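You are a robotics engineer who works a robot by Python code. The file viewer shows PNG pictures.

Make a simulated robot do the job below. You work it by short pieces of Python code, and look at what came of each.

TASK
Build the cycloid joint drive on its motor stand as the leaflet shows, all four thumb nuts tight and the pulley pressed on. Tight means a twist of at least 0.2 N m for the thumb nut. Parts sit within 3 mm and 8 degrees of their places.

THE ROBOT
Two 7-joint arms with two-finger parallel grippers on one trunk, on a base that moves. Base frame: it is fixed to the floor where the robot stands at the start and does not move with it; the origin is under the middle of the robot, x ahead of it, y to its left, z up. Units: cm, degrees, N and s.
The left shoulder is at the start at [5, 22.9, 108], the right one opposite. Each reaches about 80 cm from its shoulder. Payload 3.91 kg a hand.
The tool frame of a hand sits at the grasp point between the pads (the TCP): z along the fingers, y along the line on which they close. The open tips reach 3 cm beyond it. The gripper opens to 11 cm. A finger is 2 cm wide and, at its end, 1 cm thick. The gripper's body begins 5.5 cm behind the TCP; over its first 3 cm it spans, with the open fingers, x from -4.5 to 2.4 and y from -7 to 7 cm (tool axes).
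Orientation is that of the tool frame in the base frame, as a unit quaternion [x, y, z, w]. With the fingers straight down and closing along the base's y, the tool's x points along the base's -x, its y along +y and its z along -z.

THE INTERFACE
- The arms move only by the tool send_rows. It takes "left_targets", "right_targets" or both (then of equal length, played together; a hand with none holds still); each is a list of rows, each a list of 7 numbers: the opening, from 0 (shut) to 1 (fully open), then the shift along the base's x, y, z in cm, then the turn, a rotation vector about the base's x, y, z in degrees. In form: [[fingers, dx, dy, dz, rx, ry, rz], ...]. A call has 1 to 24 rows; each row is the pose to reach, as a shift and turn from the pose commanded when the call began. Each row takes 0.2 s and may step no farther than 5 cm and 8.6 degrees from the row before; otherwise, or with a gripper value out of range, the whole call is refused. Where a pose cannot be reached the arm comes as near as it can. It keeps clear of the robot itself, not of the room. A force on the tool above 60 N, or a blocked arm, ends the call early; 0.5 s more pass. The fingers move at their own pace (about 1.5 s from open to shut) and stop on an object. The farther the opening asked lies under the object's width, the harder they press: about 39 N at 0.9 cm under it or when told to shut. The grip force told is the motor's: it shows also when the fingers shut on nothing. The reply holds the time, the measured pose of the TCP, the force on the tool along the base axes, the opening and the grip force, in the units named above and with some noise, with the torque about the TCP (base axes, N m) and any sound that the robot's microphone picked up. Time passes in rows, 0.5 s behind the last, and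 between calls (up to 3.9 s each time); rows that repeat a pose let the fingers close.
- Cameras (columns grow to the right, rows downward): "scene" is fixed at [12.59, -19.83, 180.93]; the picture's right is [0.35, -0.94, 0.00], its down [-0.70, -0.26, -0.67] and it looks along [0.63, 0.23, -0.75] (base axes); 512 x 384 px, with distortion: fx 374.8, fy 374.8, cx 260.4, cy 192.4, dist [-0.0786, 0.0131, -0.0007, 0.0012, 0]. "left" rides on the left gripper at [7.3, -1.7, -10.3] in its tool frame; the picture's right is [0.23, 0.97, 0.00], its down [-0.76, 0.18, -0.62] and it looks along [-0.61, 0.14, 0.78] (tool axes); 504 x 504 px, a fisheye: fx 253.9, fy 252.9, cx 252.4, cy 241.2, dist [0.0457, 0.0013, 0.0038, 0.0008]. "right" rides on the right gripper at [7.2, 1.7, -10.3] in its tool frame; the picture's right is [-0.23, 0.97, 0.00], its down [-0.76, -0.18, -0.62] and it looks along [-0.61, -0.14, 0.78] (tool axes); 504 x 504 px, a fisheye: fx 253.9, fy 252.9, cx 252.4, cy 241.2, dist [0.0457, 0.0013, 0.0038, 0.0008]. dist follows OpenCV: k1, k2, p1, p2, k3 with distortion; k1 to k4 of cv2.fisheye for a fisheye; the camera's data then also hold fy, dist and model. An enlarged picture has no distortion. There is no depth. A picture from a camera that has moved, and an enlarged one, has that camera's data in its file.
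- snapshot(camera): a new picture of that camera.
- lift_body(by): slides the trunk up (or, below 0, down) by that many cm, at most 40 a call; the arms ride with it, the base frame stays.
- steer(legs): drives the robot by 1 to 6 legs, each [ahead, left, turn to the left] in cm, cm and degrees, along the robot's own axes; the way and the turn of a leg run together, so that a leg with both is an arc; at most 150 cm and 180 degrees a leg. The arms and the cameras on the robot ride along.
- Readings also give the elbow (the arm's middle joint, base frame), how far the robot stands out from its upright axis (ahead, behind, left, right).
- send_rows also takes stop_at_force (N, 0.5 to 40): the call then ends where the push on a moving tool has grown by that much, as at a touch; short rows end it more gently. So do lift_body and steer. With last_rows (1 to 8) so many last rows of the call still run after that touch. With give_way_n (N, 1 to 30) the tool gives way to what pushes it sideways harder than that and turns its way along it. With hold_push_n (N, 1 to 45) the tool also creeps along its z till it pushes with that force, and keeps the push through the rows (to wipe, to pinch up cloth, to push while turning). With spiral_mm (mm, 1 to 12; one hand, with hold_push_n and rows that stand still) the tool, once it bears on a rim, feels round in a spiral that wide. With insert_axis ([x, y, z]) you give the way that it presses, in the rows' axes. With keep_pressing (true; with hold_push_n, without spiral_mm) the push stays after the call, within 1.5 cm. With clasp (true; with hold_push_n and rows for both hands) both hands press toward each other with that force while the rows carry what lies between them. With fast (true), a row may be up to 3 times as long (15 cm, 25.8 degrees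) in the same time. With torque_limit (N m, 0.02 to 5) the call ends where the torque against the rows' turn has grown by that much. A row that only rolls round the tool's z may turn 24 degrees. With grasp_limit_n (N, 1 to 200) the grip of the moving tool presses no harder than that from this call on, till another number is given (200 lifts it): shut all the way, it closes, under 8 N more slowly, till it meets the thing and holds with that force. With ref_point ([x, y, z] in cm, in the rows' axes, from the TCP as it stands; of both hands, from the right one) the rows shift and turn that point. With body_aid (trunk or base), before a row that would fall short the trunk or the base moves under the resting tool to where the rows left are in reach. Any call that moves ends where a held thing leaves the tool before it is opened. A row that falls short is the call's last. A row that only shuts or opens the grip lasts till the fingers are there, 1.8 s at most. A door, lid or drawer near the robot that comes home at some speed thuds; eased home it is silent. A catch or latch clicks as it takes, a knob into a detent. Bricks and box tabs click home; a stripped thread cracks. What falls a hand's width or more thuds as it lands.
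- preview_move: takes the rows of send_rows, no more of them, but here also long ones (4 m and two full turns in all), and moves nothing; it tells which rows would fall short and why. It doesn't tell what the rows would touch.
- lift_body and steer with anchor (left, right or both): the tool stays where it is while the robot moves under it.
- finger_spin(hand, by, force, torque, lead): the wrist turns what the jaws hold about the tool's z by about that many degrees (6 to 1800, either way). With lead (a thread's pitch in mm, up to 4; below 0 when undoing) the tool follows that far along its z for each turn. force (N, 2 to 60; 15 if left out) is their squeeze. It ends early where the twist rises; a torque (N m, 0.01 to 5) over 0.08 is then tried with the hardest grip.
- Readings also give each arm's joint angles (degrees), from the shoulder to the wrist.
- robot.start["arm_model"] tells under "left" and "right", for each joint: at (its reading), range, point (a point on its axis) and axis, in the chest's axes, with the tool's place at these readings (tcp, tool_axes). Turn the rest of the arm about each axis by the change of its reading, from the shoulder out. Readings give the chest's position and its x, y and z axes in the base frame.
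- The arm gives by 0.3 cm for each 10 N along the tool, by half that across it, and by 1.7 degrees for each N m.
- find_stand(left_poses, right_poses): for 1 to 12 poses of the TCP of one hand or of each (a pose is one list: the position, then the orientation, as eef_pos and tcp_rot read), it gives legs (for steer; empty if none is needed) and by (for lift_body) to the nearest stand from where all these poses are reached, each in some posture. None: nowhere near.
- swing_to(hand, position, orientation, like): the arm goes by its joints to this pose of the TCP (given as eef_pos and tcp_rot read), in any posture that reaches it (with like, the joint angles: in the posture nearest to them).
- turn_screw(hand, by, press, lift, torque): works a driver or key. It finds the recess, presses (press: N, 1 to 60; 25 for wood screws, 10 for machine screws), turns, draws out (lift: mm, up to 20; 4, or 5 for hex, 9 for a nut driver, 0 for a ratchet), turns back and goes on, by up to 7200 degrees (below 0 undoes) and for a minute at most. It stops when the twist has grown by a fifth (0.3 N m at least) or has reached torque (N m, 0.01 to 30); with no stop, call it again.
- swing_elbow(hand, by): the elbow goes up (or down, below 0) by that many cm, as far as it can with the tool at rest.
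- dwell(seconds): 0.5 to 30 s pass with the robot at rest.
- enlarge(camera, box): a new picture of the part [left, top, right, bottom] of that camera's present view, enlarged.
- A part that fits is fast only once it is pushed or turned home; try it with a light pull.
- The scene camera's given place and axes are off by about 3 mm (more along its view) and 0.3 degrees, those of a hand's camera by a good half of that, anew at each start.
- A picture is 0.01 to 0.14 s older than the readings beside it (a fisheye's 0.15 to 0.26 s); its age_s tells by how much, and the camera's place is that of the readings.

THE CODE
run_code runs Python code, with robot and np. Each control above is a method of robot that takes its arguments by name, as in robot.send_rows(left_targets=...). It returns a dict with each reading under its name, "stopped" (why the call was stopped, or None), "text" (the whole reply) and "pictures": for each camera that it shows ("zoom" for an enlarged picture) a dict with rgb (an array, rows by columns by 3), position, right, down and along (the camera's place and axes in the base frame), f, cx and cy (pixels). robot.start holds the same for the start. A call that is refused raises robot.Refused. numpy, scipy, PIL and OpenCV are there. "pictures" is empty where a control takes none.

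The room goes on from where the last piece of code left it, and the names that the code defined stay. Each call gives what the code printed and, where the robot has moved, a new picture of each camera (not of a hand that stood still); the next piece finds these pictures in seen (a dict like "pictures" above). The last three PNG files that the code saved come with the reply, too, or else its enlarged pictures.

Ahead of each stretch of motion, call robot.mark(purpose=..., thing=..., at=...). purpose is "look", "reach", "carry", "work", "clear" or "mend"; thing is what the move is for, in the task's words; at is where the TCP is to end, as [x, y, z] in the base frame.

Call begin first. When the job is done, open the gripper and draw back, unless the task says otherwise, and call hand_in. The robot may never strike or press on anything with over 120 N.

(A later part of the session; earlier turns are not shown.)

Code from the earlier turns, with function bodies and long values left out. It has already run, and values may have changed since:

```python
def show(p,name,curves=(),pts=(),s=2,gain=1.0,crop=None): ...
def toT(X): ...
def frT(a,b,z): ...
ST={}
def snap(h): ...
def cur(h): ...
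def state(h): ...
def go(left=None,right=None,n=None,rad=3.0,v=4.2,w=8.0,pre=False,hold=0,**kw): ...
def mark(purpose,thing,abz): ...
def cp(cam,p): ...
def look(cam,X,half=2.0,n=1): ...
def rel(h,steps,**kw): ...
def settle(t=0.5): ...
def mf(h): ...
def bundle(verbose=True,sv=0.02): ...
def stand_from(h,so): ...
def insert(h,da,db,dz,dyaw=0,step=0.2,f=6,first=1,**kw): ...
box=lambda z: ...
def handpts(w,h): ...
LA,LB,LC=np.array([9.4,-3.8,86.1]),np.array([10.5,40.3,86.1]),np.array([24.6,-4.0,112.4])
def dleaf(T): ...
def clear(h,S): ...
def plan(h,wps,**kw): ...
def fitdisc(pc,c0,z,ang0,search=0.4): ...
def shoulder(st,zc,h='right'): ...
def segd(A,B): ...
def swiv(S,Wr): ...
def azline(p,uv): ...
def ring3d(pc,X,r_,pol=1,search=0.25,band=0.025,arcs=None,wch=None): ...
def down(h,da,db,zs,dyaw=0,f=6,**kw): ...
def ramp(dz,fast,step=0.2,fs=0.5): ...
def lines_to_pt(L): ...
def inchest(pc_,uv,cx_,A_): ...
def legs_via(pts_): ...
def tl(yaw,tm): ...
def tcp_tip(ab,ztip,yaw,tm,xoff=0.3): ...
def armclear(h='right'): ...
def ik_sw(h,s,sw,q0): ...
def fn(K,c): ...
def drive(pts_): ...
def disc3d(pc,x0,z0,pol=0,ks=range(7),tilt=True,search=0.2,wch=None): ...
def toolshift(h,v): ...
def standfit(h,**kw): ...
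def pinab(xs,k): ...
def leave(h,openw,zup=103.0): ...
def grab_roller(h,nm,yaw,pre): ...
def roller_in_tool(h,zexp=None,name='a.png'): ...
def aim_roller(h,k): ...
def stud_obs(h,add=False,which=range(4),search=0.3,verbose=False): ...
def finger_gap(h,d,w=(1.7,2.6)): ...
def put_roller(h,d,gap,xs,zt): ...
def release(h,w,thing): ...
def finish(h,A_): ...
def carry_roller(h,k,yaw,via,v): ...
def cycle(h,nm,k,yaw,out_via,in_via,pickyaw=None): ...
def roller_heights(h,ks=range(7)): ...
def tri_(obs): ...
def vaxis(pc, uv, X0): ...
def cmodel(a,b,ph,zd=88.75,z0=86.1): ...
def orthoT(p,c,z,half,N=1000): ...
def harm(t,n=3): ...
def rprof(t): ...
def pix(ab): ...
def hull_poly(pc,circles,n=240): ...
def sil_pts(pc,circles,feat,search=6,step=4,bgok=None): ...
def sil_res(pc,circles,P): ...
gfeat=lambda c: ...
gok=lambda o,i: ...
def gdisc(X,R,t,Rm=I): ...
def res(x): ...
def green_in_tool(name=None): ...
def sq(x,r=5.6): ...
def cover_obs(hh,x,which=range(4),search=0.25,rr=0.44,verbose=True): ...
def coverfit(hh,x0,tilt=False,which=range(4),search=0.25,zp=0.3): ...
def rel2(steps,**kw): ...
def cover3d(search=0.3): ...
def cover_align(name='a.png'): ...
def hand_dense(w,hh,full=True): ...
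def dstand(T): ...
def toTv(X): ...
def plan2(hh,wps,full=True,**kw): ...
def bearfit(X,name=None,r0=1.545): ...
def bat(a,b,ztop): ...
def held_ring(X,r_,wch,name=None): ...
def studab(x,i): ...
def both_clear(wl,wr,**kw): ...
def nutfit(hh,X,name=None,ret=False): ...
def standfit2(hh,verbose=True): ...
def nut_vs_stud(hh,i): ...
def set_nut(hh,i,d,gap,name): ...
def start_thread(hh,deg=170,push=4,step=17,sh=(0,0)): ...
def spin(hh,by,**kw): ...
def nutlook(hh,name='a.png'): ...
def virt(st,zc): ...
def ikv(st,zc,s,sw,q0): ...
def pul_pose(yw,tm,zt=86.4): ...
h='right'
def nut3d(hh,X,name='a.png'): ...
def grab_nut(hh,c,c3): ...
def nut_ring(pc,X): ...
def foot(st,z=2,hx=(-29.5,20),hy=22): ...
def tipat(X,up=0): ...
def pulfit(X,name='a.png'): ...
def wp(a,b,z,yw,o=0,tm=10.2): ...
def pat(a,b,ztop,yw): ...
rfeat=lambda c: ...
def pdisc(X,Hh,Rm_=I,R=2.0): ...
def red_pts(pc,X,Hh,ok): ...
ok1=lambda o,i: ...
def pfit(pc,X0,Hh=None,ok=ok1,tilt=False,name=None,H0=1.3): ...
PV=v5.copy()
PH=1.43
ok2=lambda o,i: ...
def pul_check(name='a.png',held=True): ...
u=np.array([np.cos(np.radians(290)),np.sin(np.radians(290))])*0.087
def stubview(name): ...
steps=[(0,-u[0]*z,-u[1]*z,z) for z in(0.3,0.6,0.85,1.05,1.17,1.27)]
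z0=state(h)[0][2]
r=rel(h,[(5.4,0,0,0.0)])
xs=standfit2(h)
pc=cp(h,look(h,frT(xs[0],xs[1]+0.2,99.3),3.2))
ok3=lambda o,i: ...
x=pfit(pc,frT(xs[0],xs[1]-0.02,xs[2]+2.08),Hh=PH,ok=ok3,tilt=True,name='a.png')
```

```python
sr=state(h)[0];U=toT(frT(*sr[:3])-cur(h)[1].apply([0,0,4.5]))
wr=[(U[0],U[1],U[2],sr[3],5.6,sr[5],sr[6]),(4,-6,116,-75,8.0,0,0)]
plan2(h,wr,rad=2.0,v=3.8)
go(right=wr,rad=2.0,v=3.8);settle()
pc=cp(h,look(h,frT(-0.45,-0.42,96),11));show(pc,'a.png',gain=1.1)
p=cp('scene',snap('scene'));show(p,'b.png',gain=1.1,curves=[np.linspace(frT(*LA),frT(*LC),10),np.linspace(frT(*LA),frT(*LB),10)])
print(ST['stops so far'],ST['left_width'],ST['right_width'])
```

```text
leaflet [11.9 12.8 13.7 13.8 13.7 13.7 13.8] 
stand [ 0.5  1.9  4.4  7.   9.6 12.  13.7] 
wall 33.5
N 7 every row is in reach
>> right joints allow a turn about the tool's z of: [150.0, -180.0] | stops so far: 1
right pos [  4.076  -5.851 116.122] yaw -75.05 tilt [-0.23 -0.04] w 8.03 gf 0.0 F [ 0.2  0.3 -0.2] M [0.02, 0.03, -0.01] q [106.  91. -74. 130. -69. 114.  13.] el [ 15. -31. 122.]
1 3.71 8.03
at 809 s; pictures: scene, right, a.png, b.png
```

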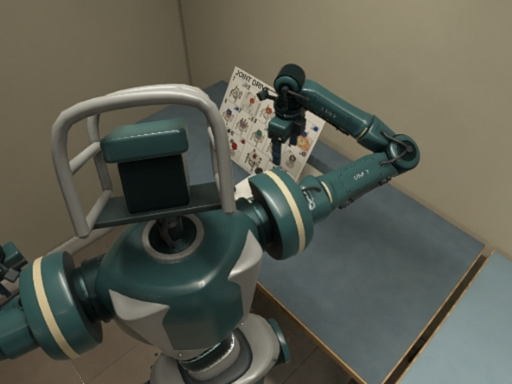

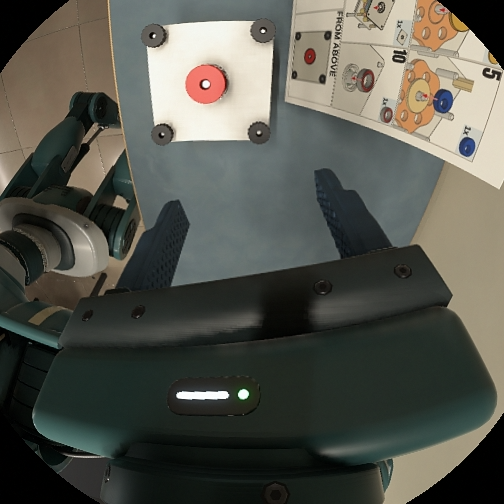

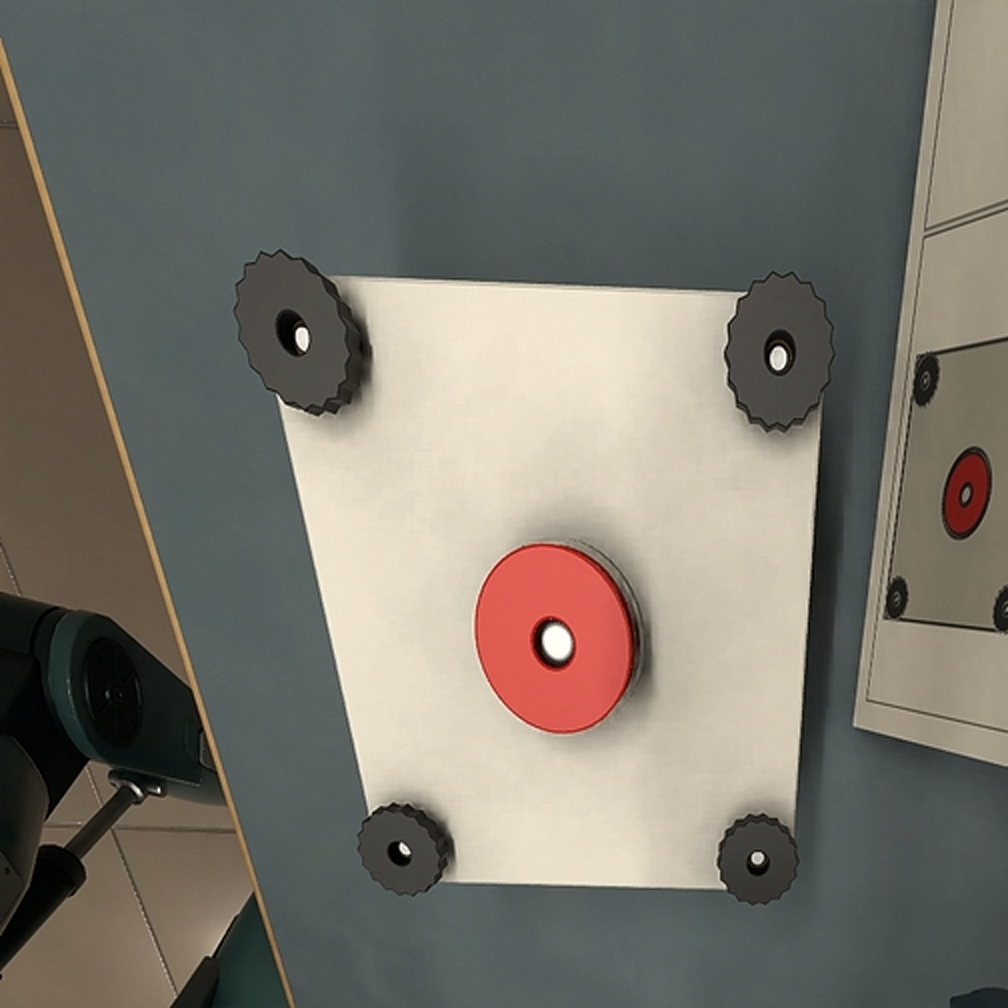

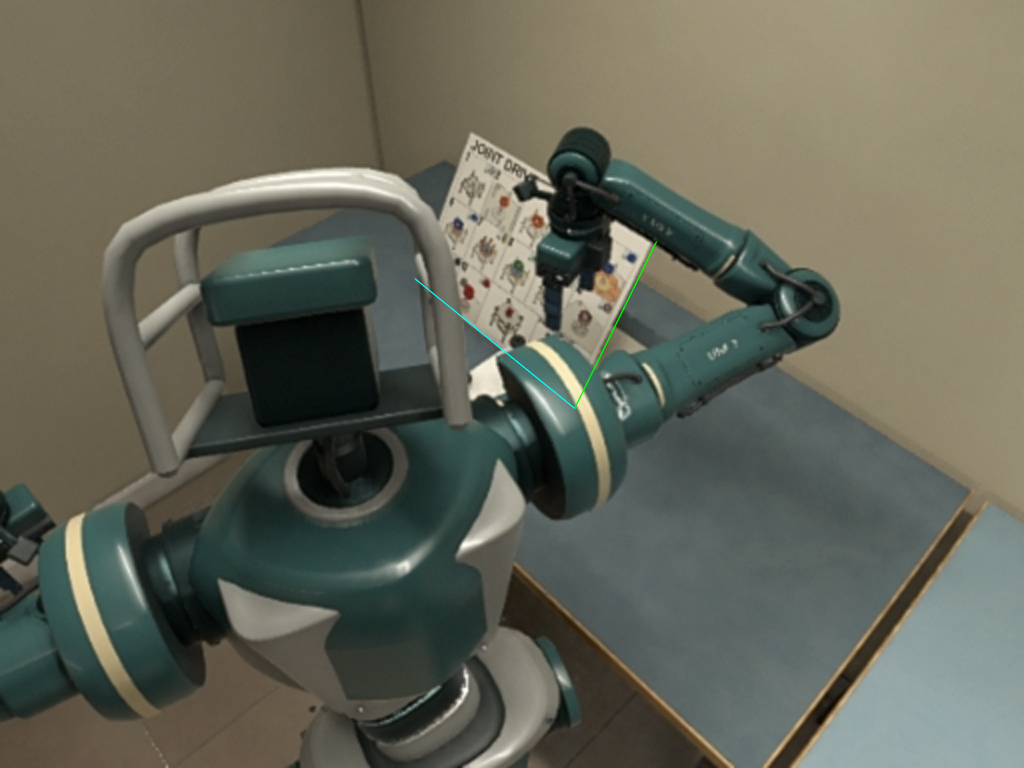

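Request:
hand_in()

```text
Handed in.
```

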